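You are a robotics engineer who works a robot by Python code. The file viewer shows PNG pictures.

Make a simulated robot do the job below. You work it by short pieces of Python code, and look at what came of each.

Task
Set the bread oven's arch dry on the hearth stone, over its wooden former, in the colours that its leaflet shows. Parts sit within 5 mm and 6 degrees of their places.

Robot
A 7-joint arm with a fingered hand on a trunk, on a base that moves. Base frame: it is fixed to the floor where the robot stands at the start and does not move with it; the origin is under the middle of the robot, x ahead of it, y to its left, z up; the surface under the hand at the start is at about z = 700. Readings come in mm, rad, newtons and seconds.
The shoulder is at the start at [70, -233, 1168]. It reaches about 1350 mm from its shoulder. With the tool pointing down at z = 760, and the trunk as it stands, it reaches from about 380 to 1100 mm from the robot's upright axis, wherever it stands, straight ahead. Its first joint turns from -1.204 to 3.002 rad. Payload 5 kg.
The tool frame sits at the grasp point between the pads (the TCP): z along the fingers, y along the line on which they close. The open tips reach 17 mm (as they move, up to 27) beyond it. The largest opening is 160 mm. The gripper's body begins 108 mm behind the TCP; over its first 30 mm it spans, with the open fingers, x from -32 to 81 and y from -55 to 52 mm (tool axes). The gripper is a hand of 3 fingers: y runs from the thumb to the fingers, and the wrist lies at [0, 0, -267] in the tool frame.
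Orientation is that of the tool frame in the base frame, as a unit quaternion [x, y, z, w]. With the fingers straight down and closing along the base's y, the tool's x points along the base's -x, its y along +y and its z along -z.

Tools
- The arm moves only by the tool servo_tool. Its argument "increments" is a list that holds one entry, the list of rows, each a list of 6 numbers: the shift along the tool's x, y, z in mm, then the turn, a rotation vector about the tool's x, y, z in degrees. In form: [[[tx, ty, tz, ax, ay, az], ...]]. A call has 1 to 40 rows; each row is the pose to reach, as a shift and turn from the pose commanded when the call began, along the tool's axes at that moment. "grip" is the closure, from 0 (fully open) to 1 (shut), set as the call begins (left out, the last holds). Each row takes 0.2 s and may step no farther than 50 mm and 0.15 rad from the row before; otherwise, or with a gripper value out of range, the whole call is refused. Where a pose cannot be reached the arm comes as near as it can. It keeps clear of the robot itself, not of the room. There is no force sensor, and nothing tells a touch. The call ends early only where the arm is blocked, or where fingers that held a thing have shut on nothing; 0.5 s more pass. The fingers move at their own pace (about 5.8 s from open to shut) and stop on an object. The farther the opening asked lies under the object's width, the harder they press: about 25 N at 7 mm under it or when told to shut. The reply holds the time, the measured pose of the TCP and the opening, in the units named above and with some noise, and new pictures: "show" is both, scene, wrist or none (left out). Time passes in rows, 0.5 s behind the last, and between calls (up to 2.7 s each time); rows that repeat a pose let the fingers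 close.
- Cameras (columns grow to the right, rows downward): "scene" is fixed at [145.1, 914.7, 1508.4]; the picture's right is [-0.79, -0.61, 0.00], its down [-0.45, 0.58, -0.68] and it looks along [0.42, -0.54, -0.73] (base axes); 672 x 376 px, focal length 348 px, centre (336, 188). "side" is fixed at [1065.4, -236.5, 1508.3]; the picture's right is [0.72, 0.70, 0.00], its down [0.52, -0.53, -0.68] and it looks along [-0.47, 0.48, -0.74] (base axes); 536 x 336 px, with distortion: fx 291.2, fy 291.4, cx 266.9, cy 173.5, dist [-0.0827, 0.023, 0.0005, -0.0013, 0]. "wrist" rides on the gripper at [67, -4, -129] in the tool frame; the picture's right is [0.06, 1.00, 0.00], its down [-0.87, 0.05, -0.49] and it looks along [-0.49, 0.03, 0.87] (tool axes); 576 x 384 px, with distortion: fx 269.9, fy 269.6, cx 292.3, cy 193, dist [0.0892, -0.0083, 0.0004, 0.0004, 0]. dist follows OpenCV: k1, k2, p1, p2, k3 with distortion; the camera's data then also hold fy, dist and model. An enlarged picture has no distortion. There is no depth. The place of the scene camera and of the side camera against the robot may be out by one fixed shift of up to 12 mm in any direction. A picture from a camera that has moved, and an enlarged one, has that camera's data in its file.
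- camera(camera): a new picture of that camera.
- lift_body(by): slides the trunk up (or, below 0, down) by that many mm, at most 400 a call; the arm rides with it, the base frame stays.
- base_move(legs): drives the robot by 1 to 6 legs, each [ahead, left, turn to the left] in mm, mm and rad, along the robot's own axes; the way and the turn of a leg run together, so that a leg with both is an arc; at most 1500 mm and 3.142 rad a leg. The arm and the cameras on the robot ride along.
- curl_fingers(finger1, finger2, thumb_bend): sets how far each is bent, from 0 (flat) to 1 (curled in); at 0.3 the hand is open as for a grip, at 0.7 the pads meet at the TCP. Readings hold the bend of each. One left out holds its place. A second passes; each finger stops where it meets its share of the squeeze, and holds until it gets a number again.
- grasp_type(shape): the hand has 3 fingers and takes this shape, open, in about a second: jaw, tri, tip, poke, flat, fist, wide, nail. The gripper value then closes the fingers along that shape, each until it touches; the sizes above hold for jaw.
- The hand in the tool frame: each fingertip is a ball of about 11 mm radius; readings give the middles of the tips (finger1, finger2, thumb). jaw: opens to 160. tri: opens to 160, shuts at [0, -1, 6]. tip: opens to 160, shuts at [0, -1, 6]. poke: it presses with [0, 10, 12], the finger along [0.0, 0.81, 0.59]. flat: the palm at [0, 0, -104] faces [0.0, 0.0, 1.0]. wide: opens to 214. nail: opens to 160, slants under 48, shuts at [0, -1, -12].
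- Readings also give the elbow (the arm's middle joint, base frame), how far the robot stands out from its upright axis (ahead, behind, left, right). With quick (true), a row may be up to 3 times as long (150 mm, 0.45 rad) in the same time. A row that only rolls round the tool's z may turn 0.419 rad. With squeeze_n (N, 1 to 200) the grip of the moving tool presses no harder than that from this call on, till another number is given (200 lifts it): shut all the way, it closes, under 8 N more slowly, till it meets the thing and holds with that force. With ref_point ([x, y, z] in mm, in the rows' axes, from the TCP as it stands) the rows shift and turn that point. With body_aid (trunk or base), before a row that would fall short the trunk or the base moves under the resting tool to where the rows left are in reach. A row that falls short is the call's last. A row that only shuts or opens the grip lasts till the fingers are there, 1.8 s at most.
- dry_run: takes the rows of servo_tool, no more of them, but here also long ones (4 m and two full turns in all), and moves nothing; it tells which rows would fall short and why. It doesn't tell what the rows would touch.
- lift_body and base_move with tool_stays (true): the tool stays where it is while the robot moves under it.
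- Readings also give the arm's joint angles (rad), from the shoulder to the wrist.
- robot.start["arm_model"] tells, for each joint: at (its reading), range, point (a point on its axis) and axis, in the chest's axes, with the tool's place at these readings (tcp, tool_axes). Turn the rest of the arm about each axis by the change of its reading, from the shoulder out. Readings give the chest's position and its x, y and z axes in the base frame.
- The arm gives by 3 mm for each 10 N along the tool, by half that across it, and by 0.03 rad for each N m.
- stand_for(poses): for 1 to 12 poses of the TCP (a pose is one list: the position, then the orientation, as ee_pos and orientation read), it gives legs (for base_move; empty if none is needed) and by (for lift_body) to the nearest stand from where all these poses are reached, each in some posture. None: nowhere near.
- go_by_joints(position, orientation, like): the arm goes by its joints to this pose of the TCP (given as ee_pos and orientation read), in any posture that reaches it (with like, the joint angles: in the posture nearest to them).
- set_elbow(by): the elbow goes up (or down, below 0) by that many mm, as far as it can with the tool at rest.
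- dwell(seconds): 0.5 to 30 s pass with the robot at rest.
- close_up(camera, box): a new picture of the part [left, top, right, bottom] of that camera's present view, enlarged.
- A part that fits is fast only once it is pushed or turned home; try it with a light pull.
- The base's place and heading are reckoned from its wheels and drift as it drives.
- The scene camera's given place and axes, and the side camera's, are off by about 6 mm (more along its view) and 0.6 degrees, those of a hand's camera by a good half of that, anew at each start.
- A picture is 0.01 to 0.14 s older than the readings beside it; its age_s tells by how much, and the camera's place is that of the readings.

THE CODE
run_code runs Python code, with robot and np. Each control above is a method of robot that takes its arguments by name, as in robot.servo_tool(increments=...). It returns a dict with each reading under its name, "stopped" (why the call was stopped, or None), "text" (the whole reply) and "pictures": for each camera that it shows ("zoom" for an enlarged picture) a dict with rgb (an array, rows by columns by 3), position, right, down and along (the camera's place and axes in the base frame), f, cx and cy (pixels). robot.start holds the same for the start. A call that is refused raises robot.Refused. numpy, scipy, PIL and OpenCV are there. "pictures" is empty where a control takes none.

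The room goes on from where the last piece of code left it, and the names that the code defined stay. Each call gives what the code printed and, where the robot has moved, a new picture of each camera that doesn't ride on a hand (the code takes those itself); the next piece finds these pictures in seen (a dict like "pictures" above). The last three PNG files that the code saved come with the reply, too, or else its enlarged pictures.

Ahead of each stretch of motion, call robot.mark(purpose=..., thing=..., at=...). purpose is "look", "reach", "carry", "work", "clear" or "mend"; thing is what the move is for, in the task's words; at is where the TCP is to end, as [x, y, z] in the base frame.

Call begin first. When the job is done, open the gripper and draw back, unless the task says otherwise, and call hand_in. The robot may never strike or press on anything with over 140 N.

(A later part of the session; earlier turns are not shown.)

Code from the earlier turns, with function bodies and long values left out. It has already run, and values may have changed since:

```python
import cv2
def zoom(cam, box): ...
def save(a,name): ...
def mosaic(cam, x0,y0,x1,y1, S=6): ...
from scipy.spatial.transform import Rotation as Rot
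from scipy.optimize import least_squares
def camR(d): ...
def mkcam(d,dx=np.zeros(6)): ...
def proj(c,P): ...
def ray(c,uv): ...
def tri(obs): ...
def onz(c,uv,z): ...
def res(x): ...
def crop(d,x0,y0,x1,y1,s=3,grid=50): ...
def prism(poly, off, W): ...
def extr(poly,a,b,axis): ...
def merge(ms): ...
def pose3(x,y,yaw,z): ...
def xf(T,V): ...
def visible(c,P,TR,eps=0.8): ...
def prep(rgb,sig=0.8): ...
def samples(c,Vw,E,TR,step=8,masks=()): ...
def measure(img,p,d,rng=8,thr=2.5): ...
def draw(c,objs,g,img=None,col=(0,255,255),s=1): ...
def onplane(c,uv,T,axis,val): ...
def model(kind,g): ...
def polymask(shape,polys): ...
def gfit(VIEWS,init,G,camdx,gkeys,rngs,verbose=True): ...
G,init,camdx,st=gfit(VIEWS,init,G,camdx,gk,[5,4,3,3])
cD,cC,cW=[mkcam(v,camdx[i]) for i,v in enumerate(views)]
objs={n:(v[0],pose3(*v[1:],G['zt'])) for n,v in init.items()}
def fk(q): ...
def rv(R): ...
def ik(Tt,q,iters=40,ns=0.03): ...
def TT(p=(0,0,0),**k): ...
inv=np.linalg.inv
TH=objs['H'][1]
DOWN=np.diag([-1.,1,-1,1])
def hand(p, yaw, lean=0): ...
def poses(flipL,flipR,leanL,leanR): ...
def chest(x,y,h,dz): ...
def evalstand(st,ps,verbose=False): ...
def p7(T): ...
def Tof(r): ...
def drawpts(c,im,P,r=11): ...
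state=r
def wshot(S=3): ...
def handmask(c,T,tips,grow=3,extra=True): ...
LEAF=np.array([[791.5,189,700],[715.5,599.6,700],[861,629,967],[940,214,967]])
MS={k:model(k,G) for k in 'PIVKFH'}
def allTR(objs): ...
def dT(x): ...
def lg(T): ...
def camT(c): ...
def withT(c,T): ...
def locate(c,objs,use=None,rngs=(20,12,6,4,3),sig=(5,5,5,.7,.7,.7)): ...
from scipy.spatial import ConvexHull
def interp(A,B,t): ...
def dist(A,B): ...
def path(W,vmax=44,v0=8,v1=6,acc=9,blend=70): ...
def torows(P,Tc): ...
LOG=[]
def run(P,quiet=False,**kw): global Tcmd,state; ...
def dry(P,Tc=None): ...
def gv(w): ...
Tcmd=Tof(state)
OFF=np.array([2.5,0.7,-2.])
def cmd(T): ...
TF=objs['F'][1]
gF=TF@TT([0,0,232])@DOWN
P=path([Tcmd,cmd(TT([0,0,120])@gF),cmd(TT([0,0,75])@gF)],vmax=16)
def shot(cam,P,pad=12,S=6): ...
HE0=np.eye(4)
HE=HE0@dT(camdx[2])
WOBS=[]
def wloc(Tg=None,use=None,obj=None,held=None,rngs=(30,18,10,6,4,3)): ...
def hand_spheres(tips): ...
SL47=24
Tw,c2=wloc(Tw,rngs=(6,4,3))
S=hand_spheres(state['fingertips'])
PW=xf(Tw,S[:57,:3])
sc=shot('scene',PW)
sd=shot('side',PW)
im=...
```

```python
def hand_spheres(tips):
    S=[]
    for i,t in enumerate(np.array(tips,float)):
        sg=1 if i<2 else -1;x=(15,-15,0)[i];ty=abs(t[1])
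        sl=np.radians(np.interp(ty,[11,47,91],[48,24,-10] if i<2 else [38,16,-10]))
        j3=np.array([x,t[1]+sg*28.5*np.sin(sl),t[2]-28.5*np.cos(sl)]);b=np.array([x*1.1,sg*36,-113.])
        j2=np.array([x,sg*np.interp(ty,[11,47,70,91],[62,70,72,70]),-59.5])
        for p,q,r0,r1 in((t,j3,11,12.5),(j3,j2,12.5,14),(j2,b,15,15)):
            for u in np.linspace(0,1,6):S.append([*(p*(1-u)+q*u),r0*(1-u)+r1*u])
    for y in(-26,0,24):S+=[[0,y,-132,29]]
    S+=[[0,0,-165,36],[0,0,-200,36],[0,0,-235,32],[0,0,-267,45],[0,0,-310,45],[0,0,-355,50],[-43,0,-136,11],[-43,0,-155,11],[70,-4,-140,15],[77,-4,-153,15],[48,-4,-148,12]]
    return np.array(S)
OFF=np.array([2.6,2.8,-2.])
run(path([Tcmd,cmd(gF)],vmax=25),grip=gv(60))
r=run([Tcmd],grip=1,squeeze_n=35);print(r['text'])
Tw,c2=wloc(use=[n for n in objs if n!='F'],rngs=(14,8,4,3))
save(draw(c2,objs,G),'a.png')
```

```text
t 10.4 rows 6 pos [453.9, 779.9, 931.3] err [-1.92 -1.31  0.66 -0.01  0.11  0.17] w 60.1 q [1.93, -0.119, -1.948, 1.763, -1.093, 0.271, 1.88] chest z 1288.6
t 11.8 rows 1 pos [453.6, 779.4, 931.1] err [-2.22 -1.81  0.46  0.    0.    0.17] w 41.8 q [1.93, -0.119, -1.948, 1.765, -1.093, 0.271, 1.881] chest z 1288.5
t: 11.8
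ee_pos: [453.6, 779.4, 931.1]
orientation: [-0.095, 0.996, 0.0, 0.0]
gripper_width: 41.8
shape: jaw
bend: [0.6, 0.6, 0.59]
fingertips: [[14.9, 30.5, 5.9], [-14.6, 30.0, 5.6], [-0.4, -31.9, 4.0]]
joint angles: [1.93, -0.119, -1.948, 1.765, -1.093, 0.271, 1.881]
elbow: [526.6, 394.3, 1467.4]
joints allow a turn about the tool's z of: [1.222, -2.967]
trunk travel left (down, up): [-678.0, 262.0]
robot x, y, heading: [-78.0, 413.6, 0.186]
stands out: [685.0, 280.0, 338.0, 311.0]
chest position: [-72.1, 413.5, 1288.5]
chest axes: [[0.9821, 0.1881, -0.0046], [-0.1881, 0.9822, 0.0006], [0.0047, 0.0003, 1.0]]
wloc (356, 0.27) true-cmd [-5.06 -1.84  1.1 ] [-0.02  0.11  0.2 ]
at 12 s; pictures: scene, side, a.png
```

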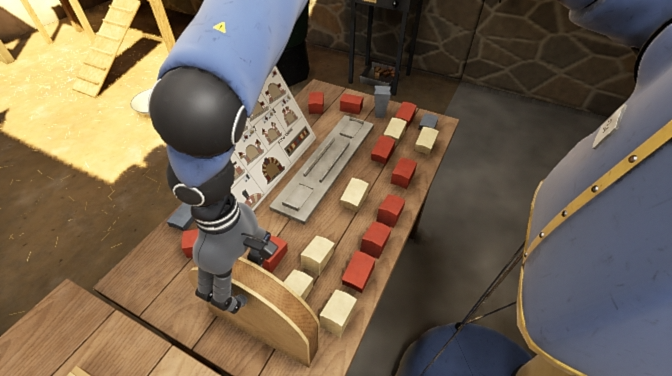

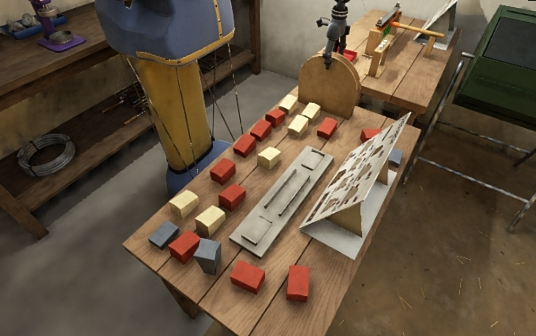

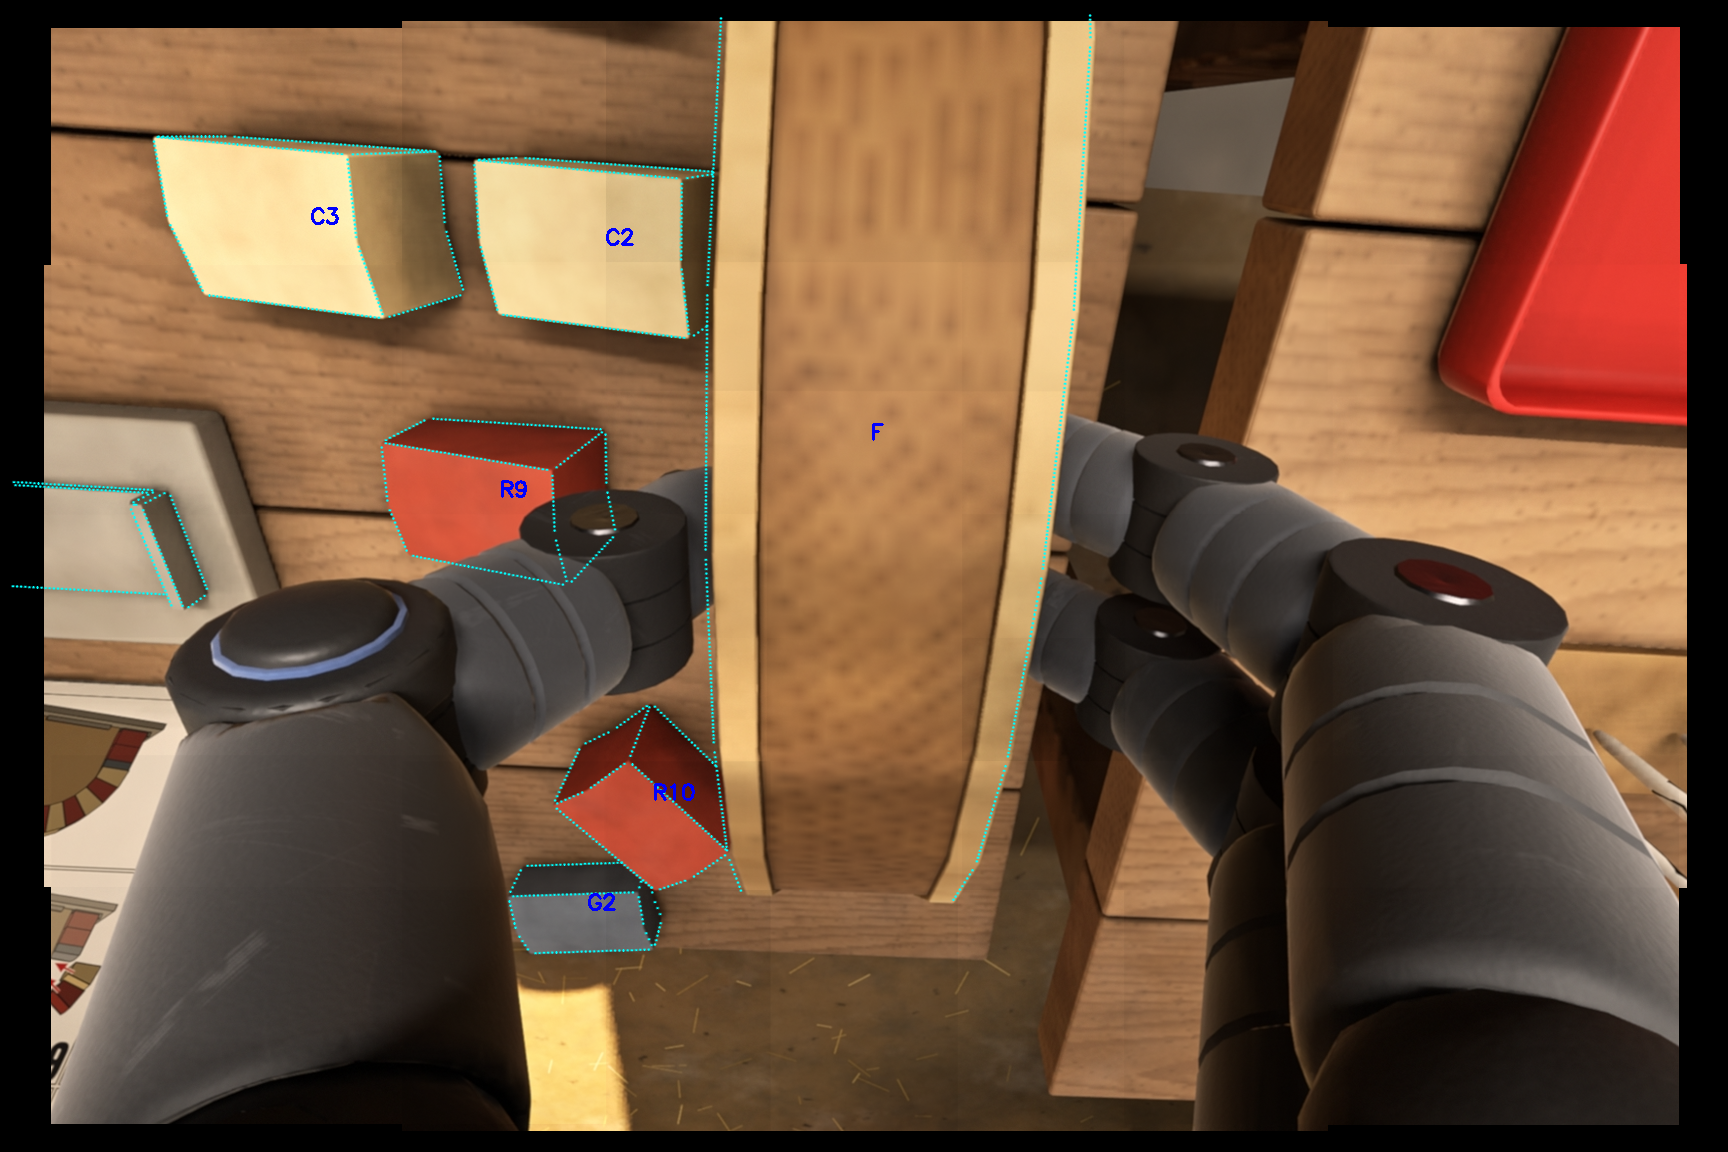

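```python
def hull(V): 
    e=ConvexHull(V).equations;return np.unique(e.round(5),axis=0)
HULL={k:[hull(MS[k][0])] for k in 'PIVKF'}
VH=MS['H'][0];idx=np.cumsum([0,8,10,8,8,10,10,8,8,10]);HULL['H']=[hull(VH[a:b]) for a,b in zip(idx,idx[1:])]
LH=[hull(np.vstack([LEAF,LEAF+[6,1,-2]])),hull(np.array([[791.5,189,700],[715.5,599.6,700],[901,641,700],[981,225,700],[791.5,189,704],[715.5,599.6,704],[901,641,704],[981,225,704]])),
    hull(np.array([[788,210,700],[719,580,700],[865,610,960],[936,235,960],[885,614,700],[956,239,700]]))]
def surf(k,step=8):
    V,E,T=MS[k];return np.vstack([np.linspace(V[a],V[b],max(2,int(np.linalg.norm(V[a]-V[b])/step))) for a,b in E])
SURF={k:surf(k) for k in 'PIVKF'}
def sdist(P,H):
    d=P@H[:,:3].T+H[:,3];return d.max(1)
def tipsat(w): return [[15,w/2+11,6.5],[-15,w/2+11,6.5],[0,-w/2-11.5,5.3]]
def clear(P,w,held=None,skip=(),thr=15,start=None):
    S=hand_spheres(tipsat(w));out={};D=[];prev=Tcmd if start is None else start
    for i,T in enumerate(P):
        for u in(.34,.67,1):D.append((i,TT(-OFF)@interp(prev,T,u)))
        prev=T
    for i,T in D:
        sets=[('hand',xf(T,S[:,:3]),S[:,3])]
        if held: sets.append(('held',xf(T@held[1],SURF[objs[held[0]][0]]),0))
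        for nm,X,rad in sets:
            ds={'table':(X[:,2]-rad).min()-700.3,'leaf':min((sdist(X,h)-rad).min() for h in LH)}
            for n,(k,To) in objs.items():
                if n in skip or(held and n==held[0]):continue
                Xl=xf(inv(To),X);ds[n]=min((sdist(Xl,h)-rad).min() for h in HULL[k])
            for n,d in ds.items():
                if d<thr and d<out.get((nm,n),(99,))[0]:out[nm,n]=(round(float(d),1),i)
    return out
def fitobj(n,T,cs,obj,rngs=(10,6,4,3),sig=(6,6,6,3,3,3),step=8):
    k=objs[n][0];V,E,Tr=MS[k];x=np.zeros(6);oth={m:o for m,o in obj.items() if m!=n};TR0=allTR(oth)
    for rng in rngs:
        Vw=xf(T@dT(x),V);TR=np.vstack([TR0,Vw[np.array(Tr)]]);ob=[]
        for c in cs:
            S=samples(c,Vw,E,TR,step=step)
            if S is None:continue
            if 'img' not in c:c['img']=prep(c['rgb'])
            a,b,t,p,d=S;q,nn,ok=measure(c['img'],p,d,rng=rng*c.get('k',1))
            if ok.sum():ob.append((c,(V[a]*(1-t[:,None])+V[b]*t[:,None])[ok],q[ok],nn[ok]))
        if not ob: return T,'unseen',np.array(sig)
        f=lambda x:[np.sum((proj(c,xf(T@dT(x),P))-q)*nn,1)/c.get('k',1) for c,P,q,nn in ob]
        s=least_squares(lambda x:np.concatenate(f(x)+[x/np.array(sig)]),x,loss='cauchy',f_scale=max(.6,rng/5));x=s.x
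    sd=np.sqrt(np.diag(np.linalg.pinv(s.jac.T@s.jac)))
    return T@dT(x),[(len(r),round(float(np.median(np.abs(r))),2)) for r in f(x)],sd
def fixed(P,Th=None,pad=12):
    cs=[shot('scene',P,pad),shot('side',P,pad)]
    Th=hand_now() if Th is None else Th
    for c in cs:c['mask']=handmask(c,Th,state['fingertips'])
    return cs
MOFF=np.array([2.8,0.4,-1.])  # measured = world + MOFF
def hand_now(): return TT(-MOFF)@Tof(state)
def show(cs,obj,name='a.png',s=1.0,mask=False):
    ims=[draw(c,obj,G) for c in cs];ims=[cv2.resize(i,None,fx=s/c.get('k',1),fy=s/c.get('k',1),interpolation=cv2.INTER_AREA) for i,c in zip(ims,cs)]
    H=max(i.shape[0] for i in ims);save(np.hstack([np.pad(i,((0,H-i.shape[0]),(0,6),(0,0))) for i in ims]),name)
held=('F',inv(Tw)@TF);print(lg(inv(DOWN)@inv(held[1])))
TFgoal=TH@TT([0,0,G['HH']]);gH=TFgoal@inv(held[1])
P=path([Tcmd,TT([0,0,115])@Tcmd,cmd(TT([0,0,100])@gH),cmd(TT([0,0,24])@gH)],vmax=36,acc=6,blend=55)
print(len(P),clear(P,44,held,thr=25),dry(P))
```

```text
[   2.23    1.4  -231.1    -0.      0.11   -0.2 ]
25 {('held', 'table'): (4.7, 0), ('held', 'H'): (10.1, 24)} every row is in reach
fingertips at the last pose, as now bent (base frame): [[649.0, 244.0, 968.0], [643.0, 273.0, 968.0], [707.0, 270.0, 970.0]]
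at 12 s; pictures: scene, side
```

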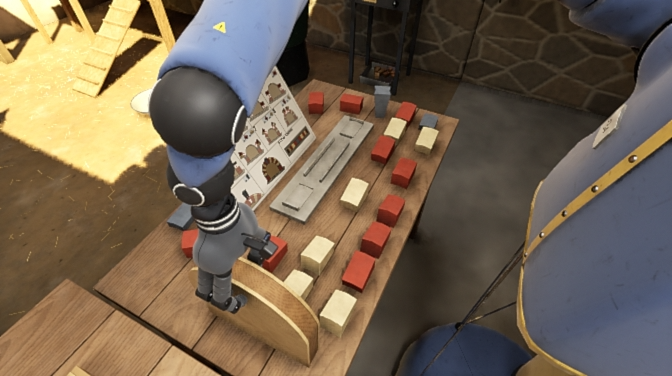

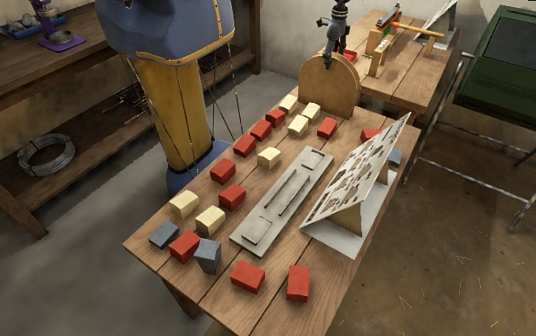

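```python
robot.mark(purpose='carry',thing='wooden former',at=[float(v) for v in cmd(gH)[:3,3]])
run(P)
Tg=hand_now()@held[1]
cs=fixed(xf(Tg,MS['F'][0]))
Tf,stt,sd_=fitobj('F',Tg,cs,objs,rngs=(14,8,4,3))
print(stt,sd_,'in hearth frame',lg(inv(TFgoal)@Tf),'pred',lg(inv(TFgoal)@Tg))
objs['F']=('F',Tf)
show(cs,objs)
Tw,c2=wloc(hand_now(),use=[n for n in objs if n!='F'],rngs=(14,8,4,3));print(Tof(state)[:3,3]-Tw[:3,3])
save(draw(c2,objs,G),'b.png')
```

```text
t 17.4 rows 25 pos [677.2, 262.3, 973.5] err [-0.25 -3.7  -0.04 -0.07  0.16 -0.17] w 41.3 q [2.11, 0.749, -2.234, 1.965, -1.175, 0.248, -0.433] chest z 1287.2
[(214, 0.09), (187, 0.27)] [0.21 0.07 0.1  0.02 0.09 0.02] in hearth frame [-6.3   0.33 22.71 -0.27  0.71 -0.05] pred [-1.34  1.38 22.95  0.17  0.04 -0.17]
wloc (300, 0.24) true-cmd [-3.22 -6.2   1.07] [-0.06  0.2  -0.1 ]
[ 2.97  2.5  -1.11]
at 17 s; pictures: scene, side, a.png, b.png
```

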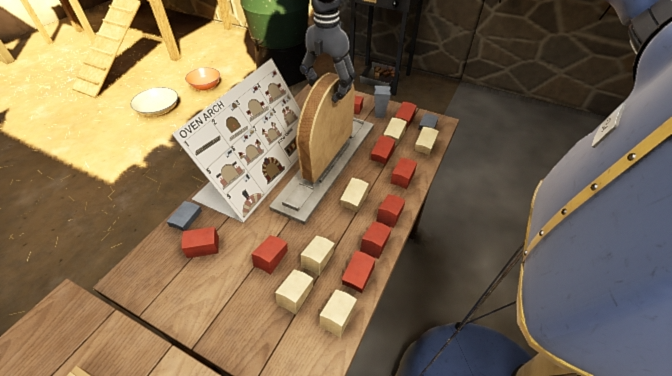

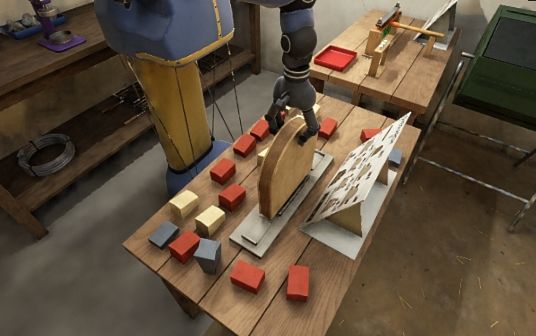

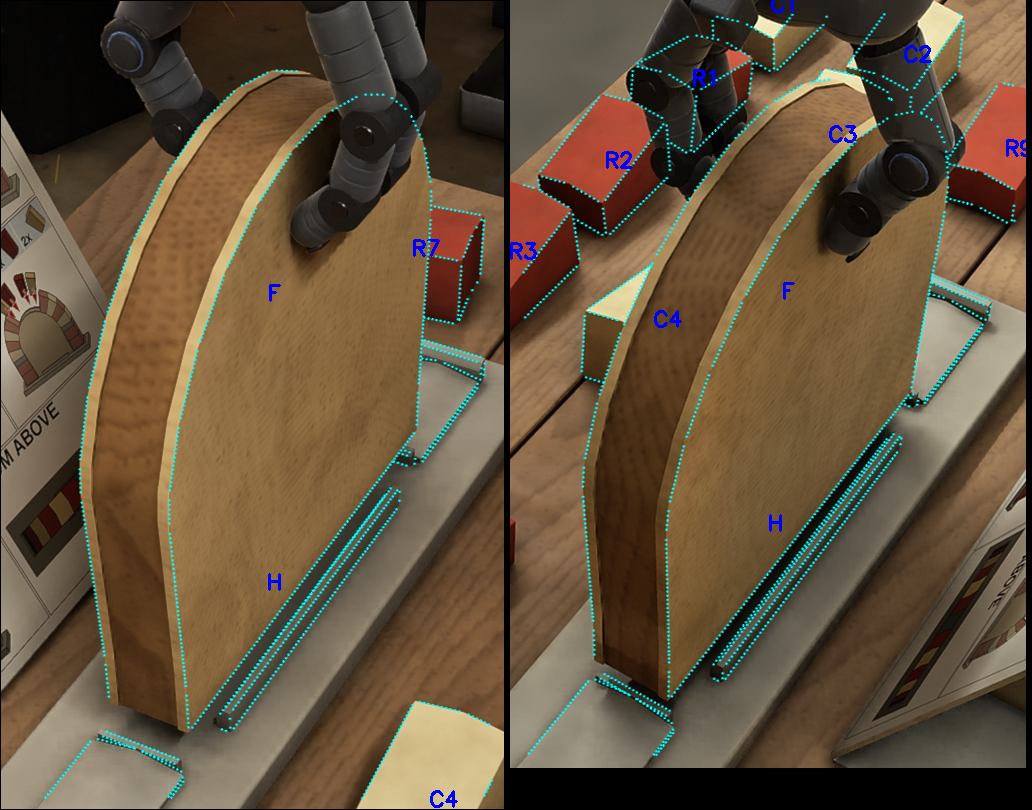

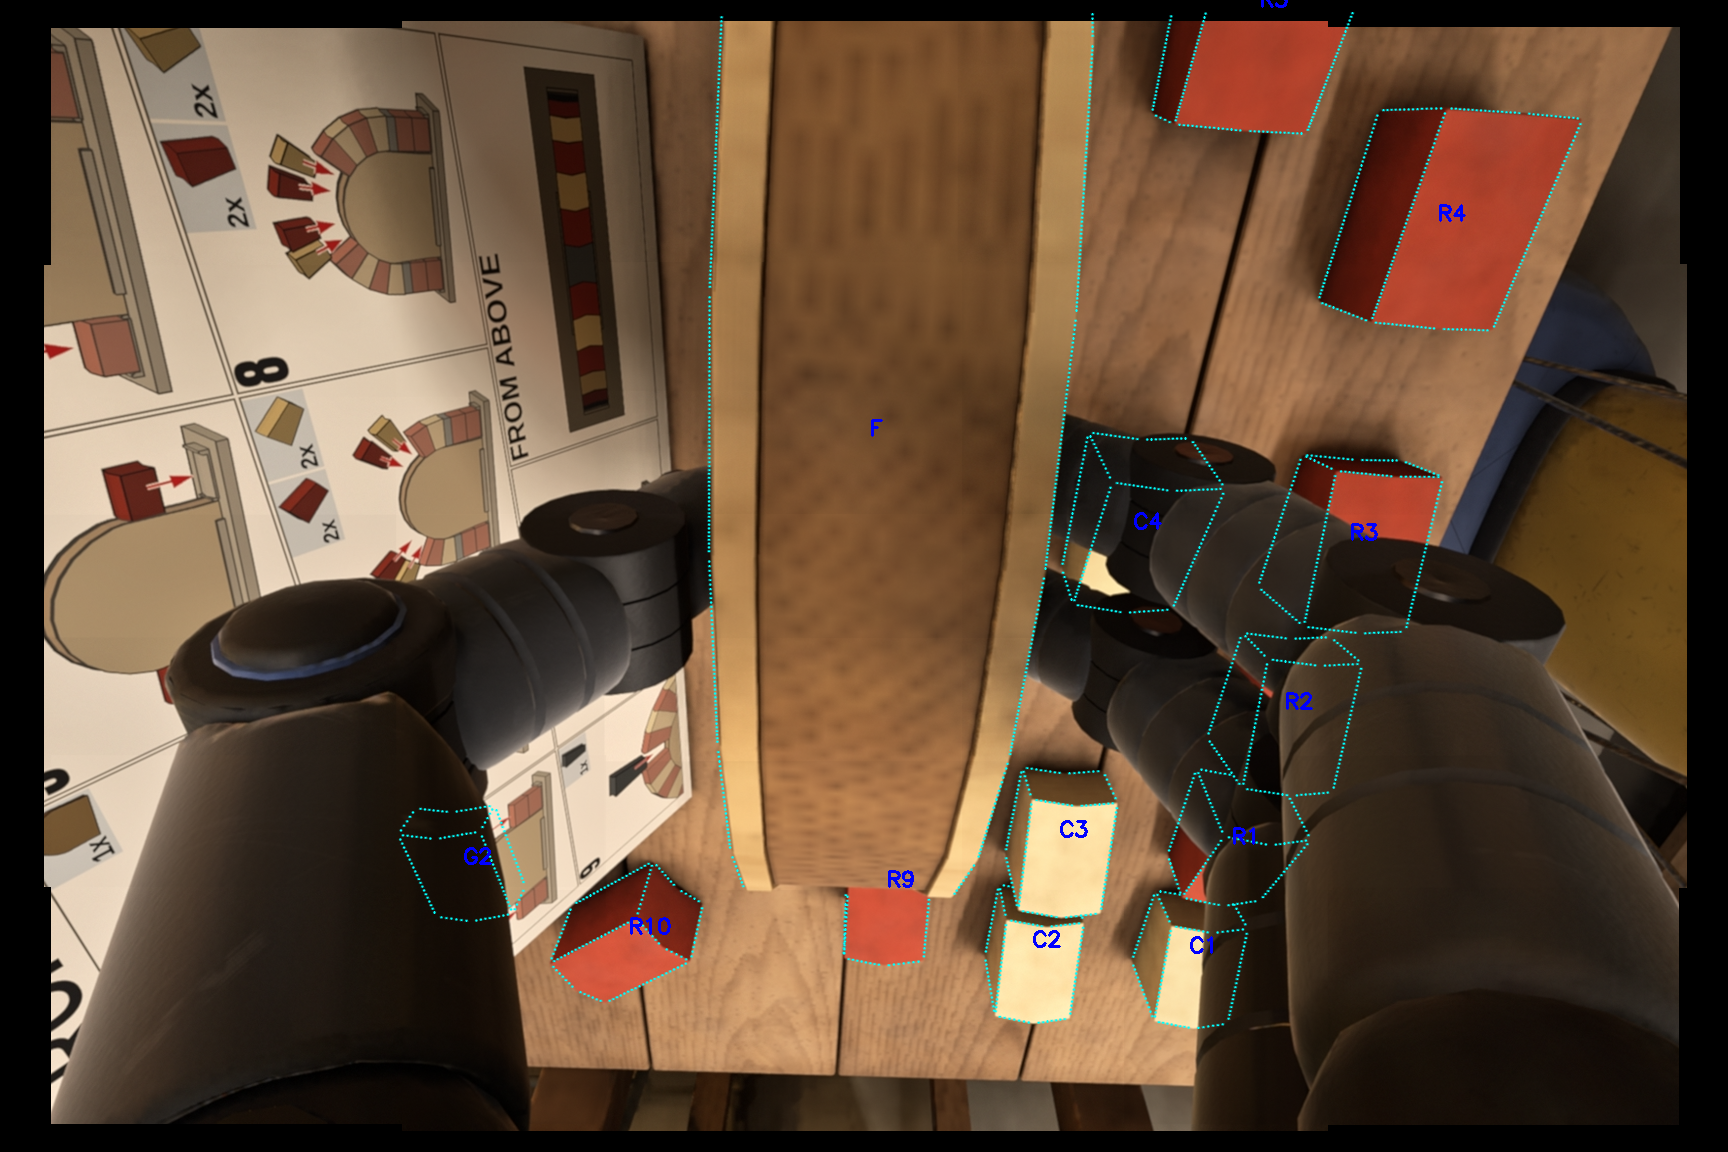

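```python
def corr(Tobj,Tgoal): return cmd(Tgoal@inv(Tobj)@TT(-OFF)@Tcmd)
goal=TFgoal@TT([0,0,11])
run(path([Tcmd,corr(Tf,TFgoal@TT([0,0,18])),corr(Tf,goal)],vmax=6,v0=4,v1=3))
cs=fixed(xf(goal,MS['F'][0]))
Tf,stt,sd_=fitobj('F',goal,cs,objs,rngs=(10,6,4,3));objs['F']=('F',Tf)
print(stt,'in hearth frame',lg(inv(TFgoal)@Tf))
```

```text
t 19.1 rows 3 pos [675.6, 267.2, 961.3] err [-2.63 -2.42 -0.57 -0.09 -0.01 -0.22] w 41.3 q [2.087, 0.749, -2.231, 1.96, -1.159, 0.237, -0.433] chest z 1287.2
[(210, 0.11), (169, 0.24)] in hearth frame [ 0.24 -0.63 10.68 -0.12  0.2  -0.02]
at 19 s; pictures: scene, side, 254_zoom.png, 255_zoom.png, 256_zoom.png
```

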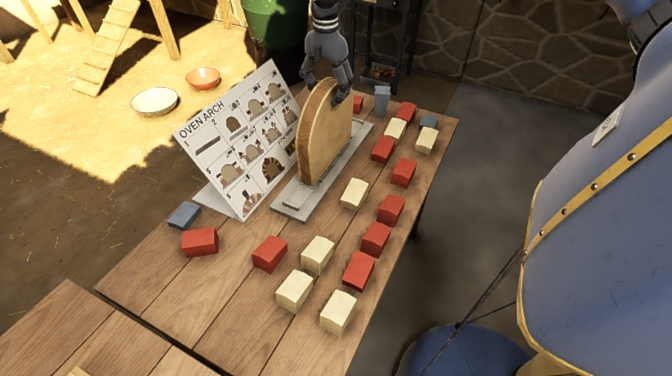

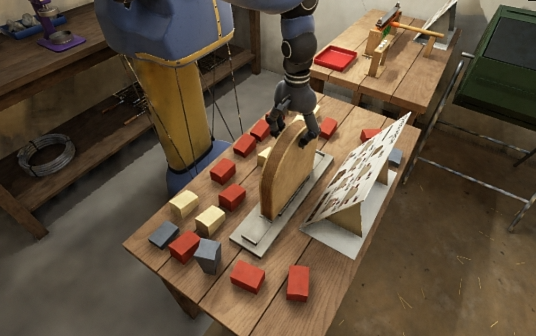

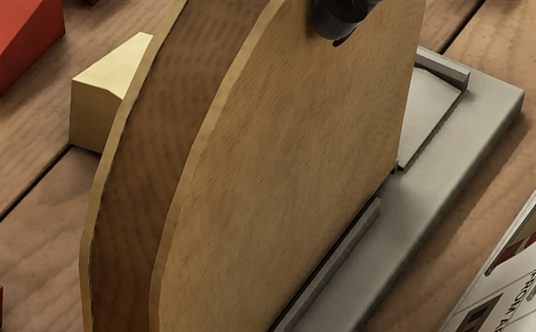

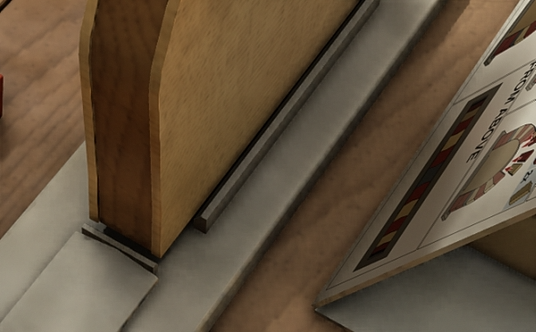

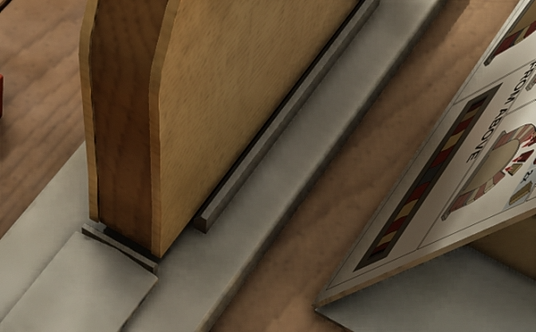

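```python
run(path([Tcmd,corr(Tf,TFgoal@TT([0,0,-1.2]))],vmax=5,v0=4,v1=2))
cs=fixed(xf(TFgoal,MS['F'][0]))
Tf,stt,sd_=fitobj('F',TFgoal,cs,objs,rngs=(10,6,4,3));objs['F']=('F',Tf)
print(stt,'in hearth frame',lg(inv(TFgoal)@Tf));show(cs,objs)
```

```text
t 20.2 rows 4 pos [677.3, 265.3, 952.1] err [-0.99 -3.25  2.11  0.03  0.18 -0.23] w 41.2 q [2.035, 0.771, -2.176, 1.951, -1.192, 0.215, -0.449] chest z 1287.7
[(173, 0.12), (145, 0.39)] in hearth frame [-0.19  0.23  0.54  0.01  0.07  0.01]
at 20 s; pictures: scene, side, a.png
```

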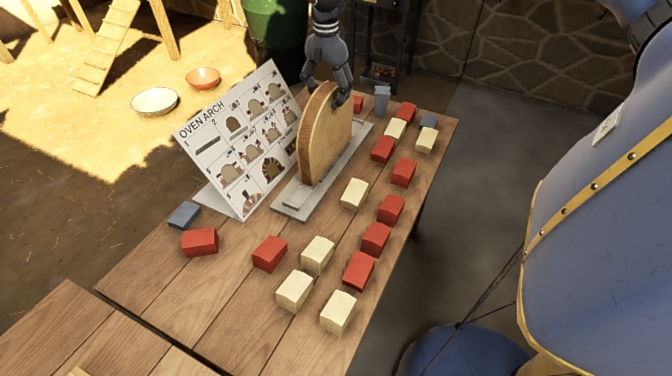

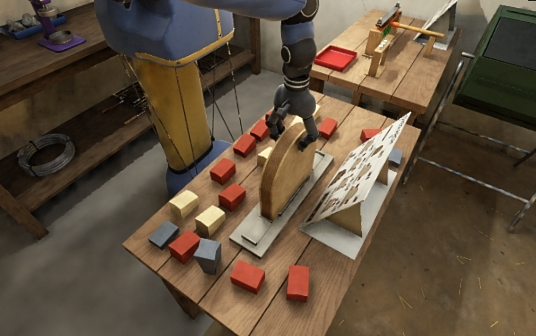

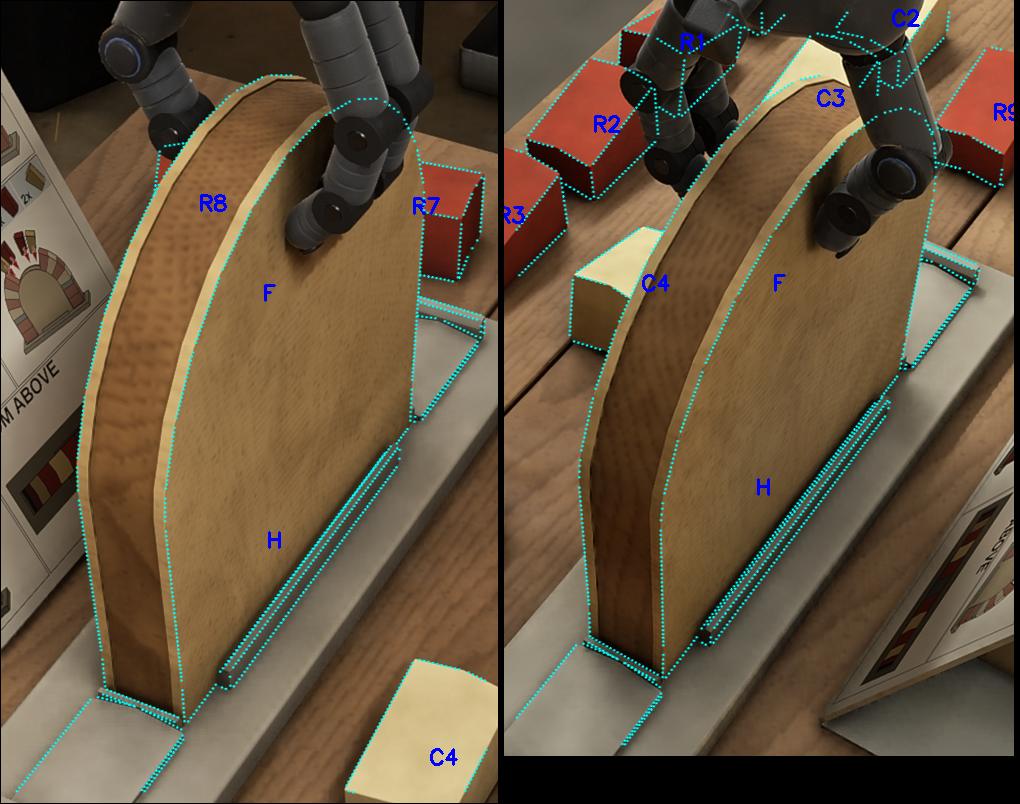

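```python
OFF=np.array([4.,4.5,-1.2]);MOFF=np.array([2.9,2.,-1.1])
def grasp(n,gx,gz,lean,flip=0):
    # lean>0: wrist toward the side without the camera
    T=objs[n][1];back=180 if T[:3,0]@np.array([0.3,1,0])<0 else 0
    return T@TT([gx,0,gz])@TT(z=back+180*flip)@TT(y=lean)@DOWN@TT([0,0,-6])
def up(T,d): return TT([0,0,d])@T
def atz(T,z): 
    T=T.copy();T[2,3]=z;return T
def hs(T,x=0,y=0,z=0): return TT(TH[:3,:3]@np.array([x,y,z]))@T
ZP=G['HH']+G['ph']
def piergoal(s,lev): return TH@TT([181*s,0,ZP+0.6+48*lev])
def mk(p,thing,T): robot.mark(purpose=p,thing=thing,at=[round(float(v),1) for v in T[:3,3]])
g=grasp('R7',0,27,-12)
P=path([Tcmd,up(Tcmd,75),cmd(atz(g,900)),cmd(g)],blend=[45,70])
print(len(P),clear(P,72),dry(P))
h=('R7',inv(g)@objs['R7'][1]);gp=piergoal(-1,0)@inv(h[1])
P2=path([cmd(g),cmd(up(g,80)),cmd(hs(gp,-22,0,62)),cmd(hs(gp,-4,0,20))],blend=40)
print(len(P2),clear(P2,52,h,start=cmd(g)))
for n,s,lev,ln in(('R4',1,0,22),('R10',1,1,20),('R8',-1,1,-10)):
    g_=grasp(n,0,27,ln);h_=(n,inv(g_)@objs[n][1]);gp_=cmd(piergoal(s,lev)@inv(h_[1]))
    print(n,clear([cmd(g_)],72,start=cmd(up(g_,100))),clear([gp_],72,h_,start=hs(gp_,15*s,0,60)))
```

```text
20 {('hand', 'F'): (-0.7, 5), ('hand', 'R7'): (9.0, 16), ('hand', 'H'): (6.1, 19), ('hand', 'table'): (12.7, 19)} every row is in reach
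fingertips at the last pose, as now bent (base frame): [[777.0, -12.0, 724.0], [804.0, -2.0, 730.0], [811.0, -67.0, 729.0]]
18 {('hand', 'H'): (12.4, 0), ('held', 'table'): (4.5, 0), ('held', 'F'): (8.9, 17), ('held', 'H'): (7.9, 17)}
R4 {('hand', 'R4'): (9.0, 0), ('hand', 'table'): (10.3, 0)} {('held', 'F'): (5.9, 0), ('held', 'H'): (0.6, 0), ('hand', 'H'): (13.7, 0)}
R10 {('hand', 'R10'): (9.0, 0), ('hand', 'table'): (10.7, 0)} {('held', 'F'): (3.9, 0)}
R8 {('hand', 'R8'): (9.0, 0), ('hand', 'table'): (13.2, 0)} {('held', 'F'): (3.8, 0)}
at 20 s; pictures: scene, side
```

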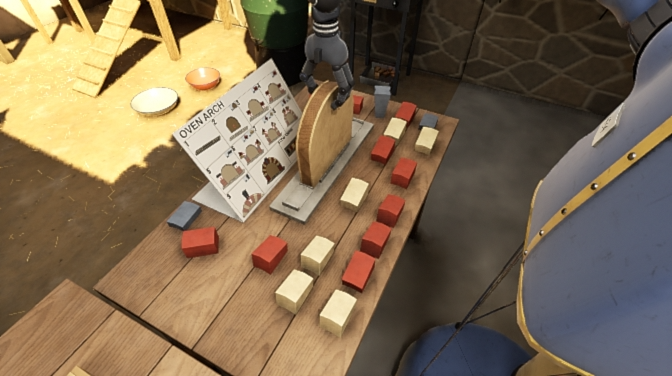

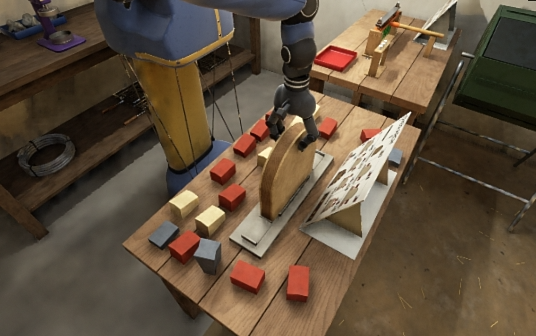

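```python
def release(thing,w=70):
    mk('clear',thing,Tcmd);run([Tcmd],grip=gv(w))
def look(n,Tg,Th=None,rngs=(10,6,4,3),pic='a.png',wr=True,usefixed=True):
    # locate the hand by its camera, then the part n in all cameras
    Th=hand_now() if Th is None else Th;k=objs[n][0];objs[n]=(k,Tg)
    cs=[]
    if wr:
        Tw,cw=wloc(Th,use=[m for m in objs if m not in(n,'F')],rngs=(14,8,4,3));cw['k']=2
        if np.linalg.norm(Tw[:3,3]-Th[:3,3])<5 and WOBS[-1]['st'][1]<0.6: Th=Tw;cs=[cw]
        else: print('hand camera fit not used')
        print('meas-true',Tof(state)[:3,3]-Tw[:3,3])
    cf=fixed(xf(Tg,MS[k][0]),Th,pad=22) if usefixed else []
    T,stt,sd=fitobj(n,Tg,cf+cs,objs,rngs=rngs);objs[n]=(k,T);print(n,stt,'sd',sd)
    if pic: show(cf+([cw] if wr else []),objs,pic,1.2)
    return T,Th
P=path([Tcmd,up(Tcmd,105),cmd(atz(g,940)),cmd(g)],blend=[50,90])
c_=clear(P,70);print(len(P),c_);assert c_[('hand','F')][0]>5
release('wooden former')
mk('reach','red pier brick',cmd(g));run(P)
T,Th=look('R7',objs['R7'][1]);print('hand vs plan',lg(inv(g)@Th))
```

```text
21 {('hand', 'F'): (10.7, 0), ('hand', 'R7'): (8.0, 17), ('hand', 'H'): (6.9, 20), ('hand', 'table'): (12.7, 20)}
t 21.4 rows 1 pos [676.3, 266.5, 951.5] err [-1.99 -2.05  1.51  0.17  0.36 -0.23] w 69.4 q [2.033, 0.771, -2.178, 1.95, -1.19, 0.215, -0.45] chest z 1287.8
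t 26.0 rows 21 pos [798.5, -36.2, 731.2] err [-3.28 -2.27 -1.11 -0.13  0.34  0.12] w 70.2 q [1.635, 1.127, -2.11, 1.552, -0.895, -0.026, 0.278] chest z 1287.4
wloc (124, 0.89) true-cmd [-6.38 -4.23  0.43] [-0.64 -0.05 -1.37]
hand camera fit not used
meas-true [ 3.1   1.97 -1.55]
R7 [(27, 0.15), (66, 0.17)] sd [0.17 0.19 0.28 0.23 0.22 0.22]
hand vs plan [ 2.19  0.94  0.77 -0.01  0.36 -0.12]
at 26 s; pictures: scene, side
```

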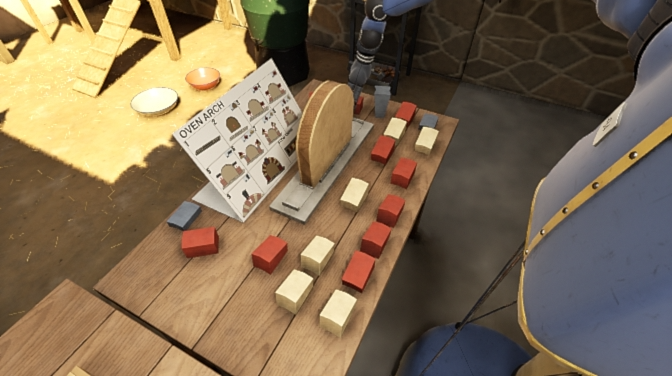

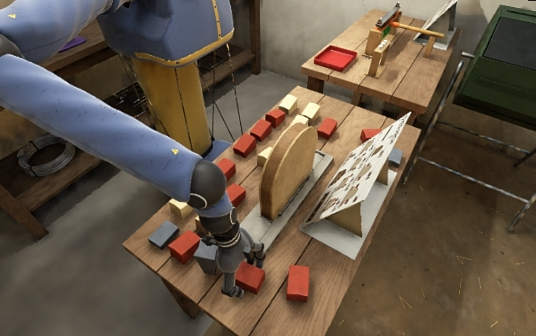

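View /workdir/runs/start0/a.png

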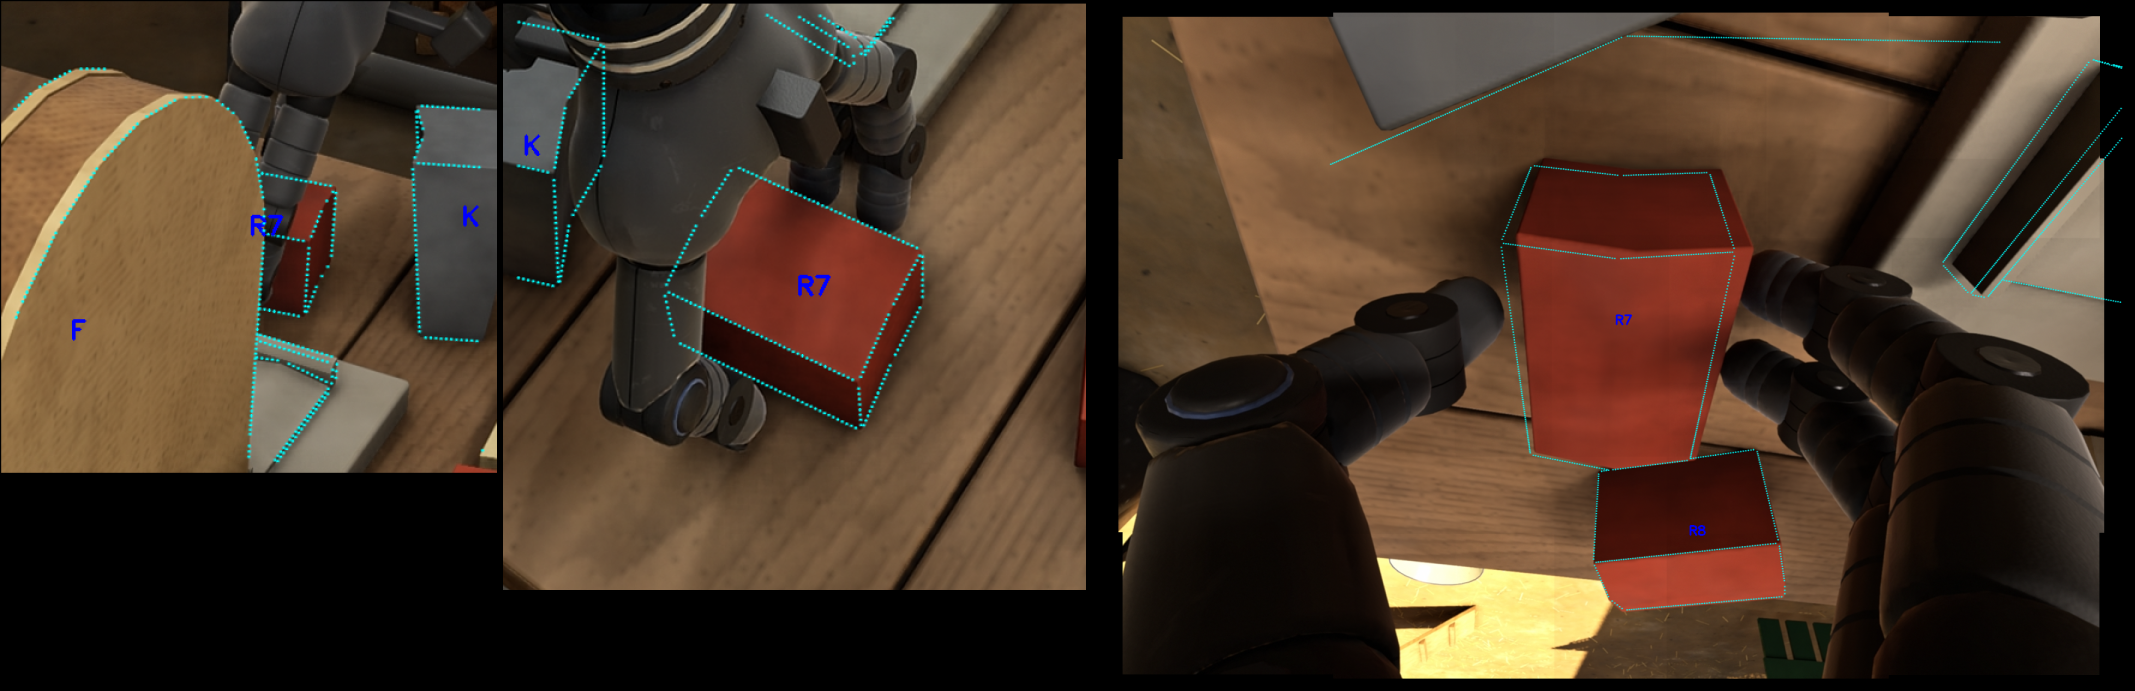

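```python
def locate(c,objs,use=None,rngs=(20,12,6,4,3),sig=(3,3,3,.4,.4,.4),ntry=10):
    img=c.setdefault('img',prep(c['rgb'],1.4));TR=allTR(objs);Tc=camT(c);A=[];B=[]
    for n in (use or objs):
        k,T=objs[n];V=xf(T,MS[k][0]);S=samples(c,V,MS[k][1],TR,step=14)
        if S is None: continue
        a,b,t,p,d=S;Pp=V[a]*(1-t[:,None])+V[b]*t[:,None];A.append(Pp);B.append(Pp+(V[b]-V[a])*0.01)
    if not A: return c,(0,9,0)
    A=np.vstack(A);B=np.vstack(B);best=None;rs=np.random.RandomState(0);sig=np.array(sig)
    for tr in range(ntry):
        x=np.zeros(6) if tr==0 else rs.randn(6)*[2,2,2,.2,.2,.2]
        for rng in rngs:
            cc=withT(c,Tc@dT(x));p=proj(cc,A);d=proj(cc,B)-p;d/=np.linalg.norm(d,axis=1)[:,None]
            q,nn,ok=measure(img,p,d,rng=rng,thr=1.8)
            s=least_squares(lambda x:np.r_[np.sum((proj(withT(c,Tc@dT(x)),A[ok])-q[ok])*nn[ok],1),np.tile(x/sig,4)*max(.5,rng/6)],x,loss='cauchy',f_scale=max(.8,rng/4));x=s.x
        r=np.abs(s.fun[:-24]);sc=np.sum(np.exp(-r**2/2))
        if best is None or sc>best[0]:best=(sc,x,r)
        if sc/len(A)>0.8:break
    sc,x,r=best
    return withT(c,Tc@dT(x)),(len(A),round(float(np.median(r)),2),round(float(sc/len(A)),2))
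def show(cs,obj,name='a.png',s=1.0,mask=False):
    ims=[draw(c,obj,G) for c in cs];ims=[cv2.resize(i,None,fx=s/c.get('k',1),fy=s/c.get('k',1),interpolation=cv2.INTER_AREA) for i,c in zip(ims,cs)]
    H=max(i.shape[0] for i in ims);im=np.hstack([np.pad(i,((0,H-i.shape[0]),(0,6),(0,0))) for i in ims])
    if im.shape[1]>1700: im=cv2.resize(im,None,fx=1700/im.shape[1],fy=1700/im.shape[1],interpolation=cv2.INTER_AREA)
    save(im,name)
Tw,cw=wloc(hand_now(),rngs=(20,10,5,3));print(Tof(state)[:3,3]-Tw[:3,3],lg(inv(g)@Tw))
run([Tcmd],grip=1,squeeze_n=25);print(state['fingertips'])
Tw,cw=wloc(Tw,use=['H','K','R8'],rngs=(10,5,3));cw['k']=2
T,stt,sd=fitobj('R7',objs['R7'][1],[cw],objs);print(stt,lg(inv(objs['R7'][1])@T))
h=('R7',inv(Tw)@T);gp=piergoal(-1,0)@inv(h[1])
P2=path([Tcmd,up(Tcmd,80),cmd(hs(gp,-22,0,62)),cmd(hs(gp,-4,0,20))],blend=40)
c_=clear(P2,52,h);print(c_);assert min(v[0] for v in c_.values())>2 and 48<state['gripper_width']<56
mk('carry','red pier brick',cmd(gp));run(P2)
T,Th=look('R7',hand_now()@h[1]);print('vs goal',lg(inv(piergoal(-1,0))@T),'slip',lg(inv(h[1])@inv(Th)@T))
```

```text
wloc (366, 0.45, 0.64) true-cmd [-3.08 -6.37 -0.4 ] [0.07 0.53 0.18]
[-0.21  4.11 -0.72] [ 0.09 -2.07  1.61 -0.27  0.48 -0.13]
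t 28.3 rows 1 pos [799.1, -36.3, 732.2] err [-2.68 -2.37 -0.11 -0.04  0.47  0.13] w 49.0 q [1.635, 1.127, -2.108, 1.55, -0.895, -0.024, 0.276] chest z 1287.3
[[15.6, 35.5, 5.4], [-15.1, 34.7, 6.0], [0.8, -34.5, 3.2]]
wloc (198, 0.32, 0.69) true-cmd [-3.34 -7.92 -1.01] [-0.25  0.62  0.22]
[(173, 0.14)] [-0.13 -2.69  0.58  0.03 -0.   -0.23]
{('hand', 'H'): (12.4, 0), ('held', 'table'): (6.6, 0), ('held', 'F'): (8.9, 17), ('held', 'H'): (7.9, 17)}
t 32.4 rows 18 pos [713.0, 85.3, 775.5] err [-2.12 -1.49  2.22  0.2   0.26 -0.23] w 49.0 q [1.724, 1.073, -2.131, 1.702, -1.028, 0.182, -0.944] chest z 1286.9
wloc (244, 0.38, 0.81) true-cmd [-3.49 -6.17  1.44] [ 0.24  0.24 -0.16]
meas-true [1.37 4.69 0.78]
R7 [(29, 0.43), (35, 0.21), (176, 0.29)] sd [0.16 0.14 0.13 0.21 0.1  0.11]
vs goal [-5.72 -0.12 20.28  0.17  0.1  -0.21] slip [-0.13 -0.02  0.03 -0.01  0.39 -0.05]
at 32 s; pictures: scene, side, a.png
```

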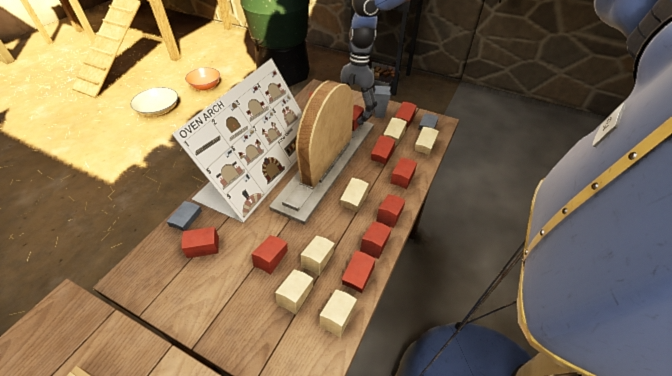

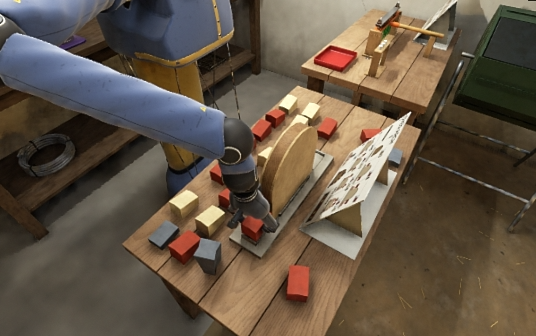

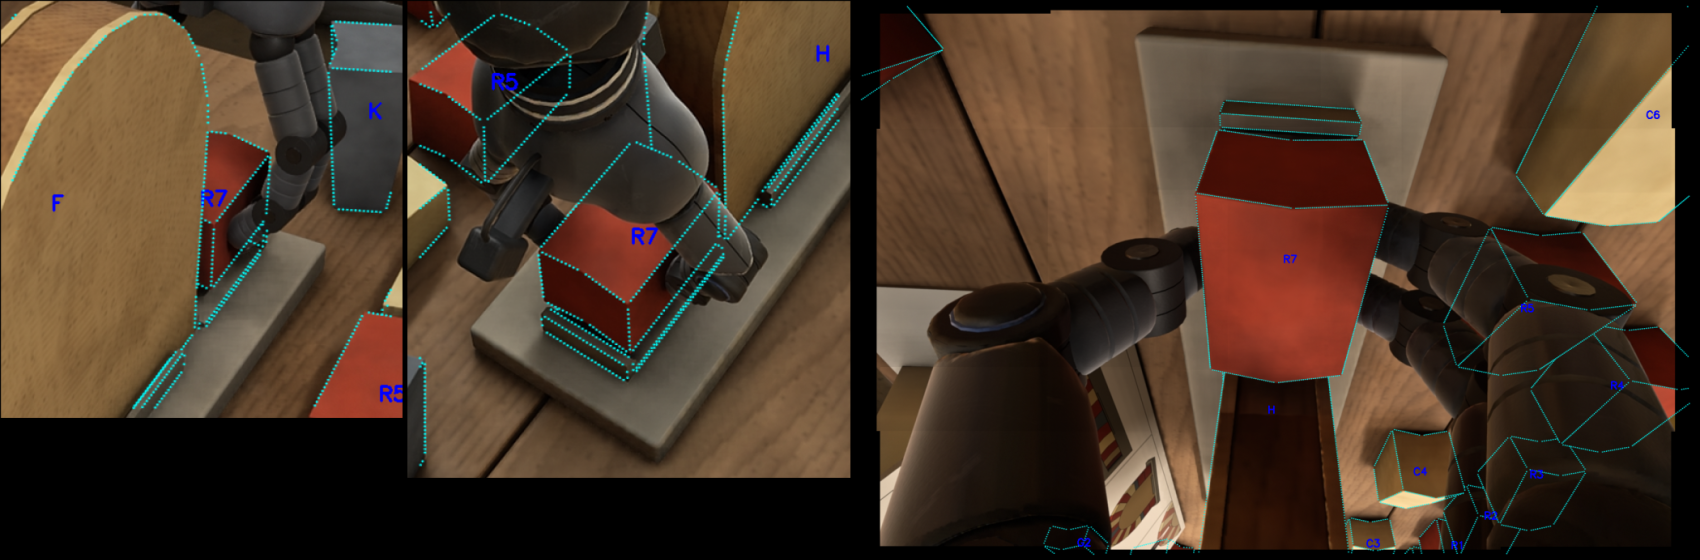

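```python
def setdown(n,goal,via,press,T,Th):
    C0=Tcmd.copy();hh=inv(Th)@T
    run(path([Tcmd]+[corr(T,v) for v in via]+[corr(T,press)],vmax=7,v0=4,v1=2.5,blend=4))
    T2,Th2=look(n,goal,goal@inv(hh));print('vs goal',lg(inv(goal)@T2),'slip',lg(inv(hh)@inv(Th2)@T2))
    return T2,Th2
goal=piergoal(-1,0)
T,Th=setdown('R7',goal,[up(goal,13)],up(goal,-1.2),T,Th)
```

```text
t 33.6 rows 5 pos [711.9, 89.9, 754.8] err [-1.97 -2.42  3.   -0.24  0.17  0.03] w 49.0 q [1.695, 1.056, -2.142, 1.693, -0.995, 0.164, -0.948] chest z 1288.5
wloc (215, 0.35, 0.83) true-cmd [-3.2  -5.32  3.33] [-0.1   0.05  0.14]
meas-true [ 1.23  2.9  -0.33]
R7 [(30, 0.32), (36, 0.2), (177, 0.26)] sd [0.13 0.13 0.11 0.2  0.09 0.11]
vs goal [ 0.86 -0.46  0.85 -0.17  0.03  0.29] slip [ 0.27  0.03  0.17 -0.04 -0.34 -0.  ]
at 34 s; pictures: scene, side, a.png
```

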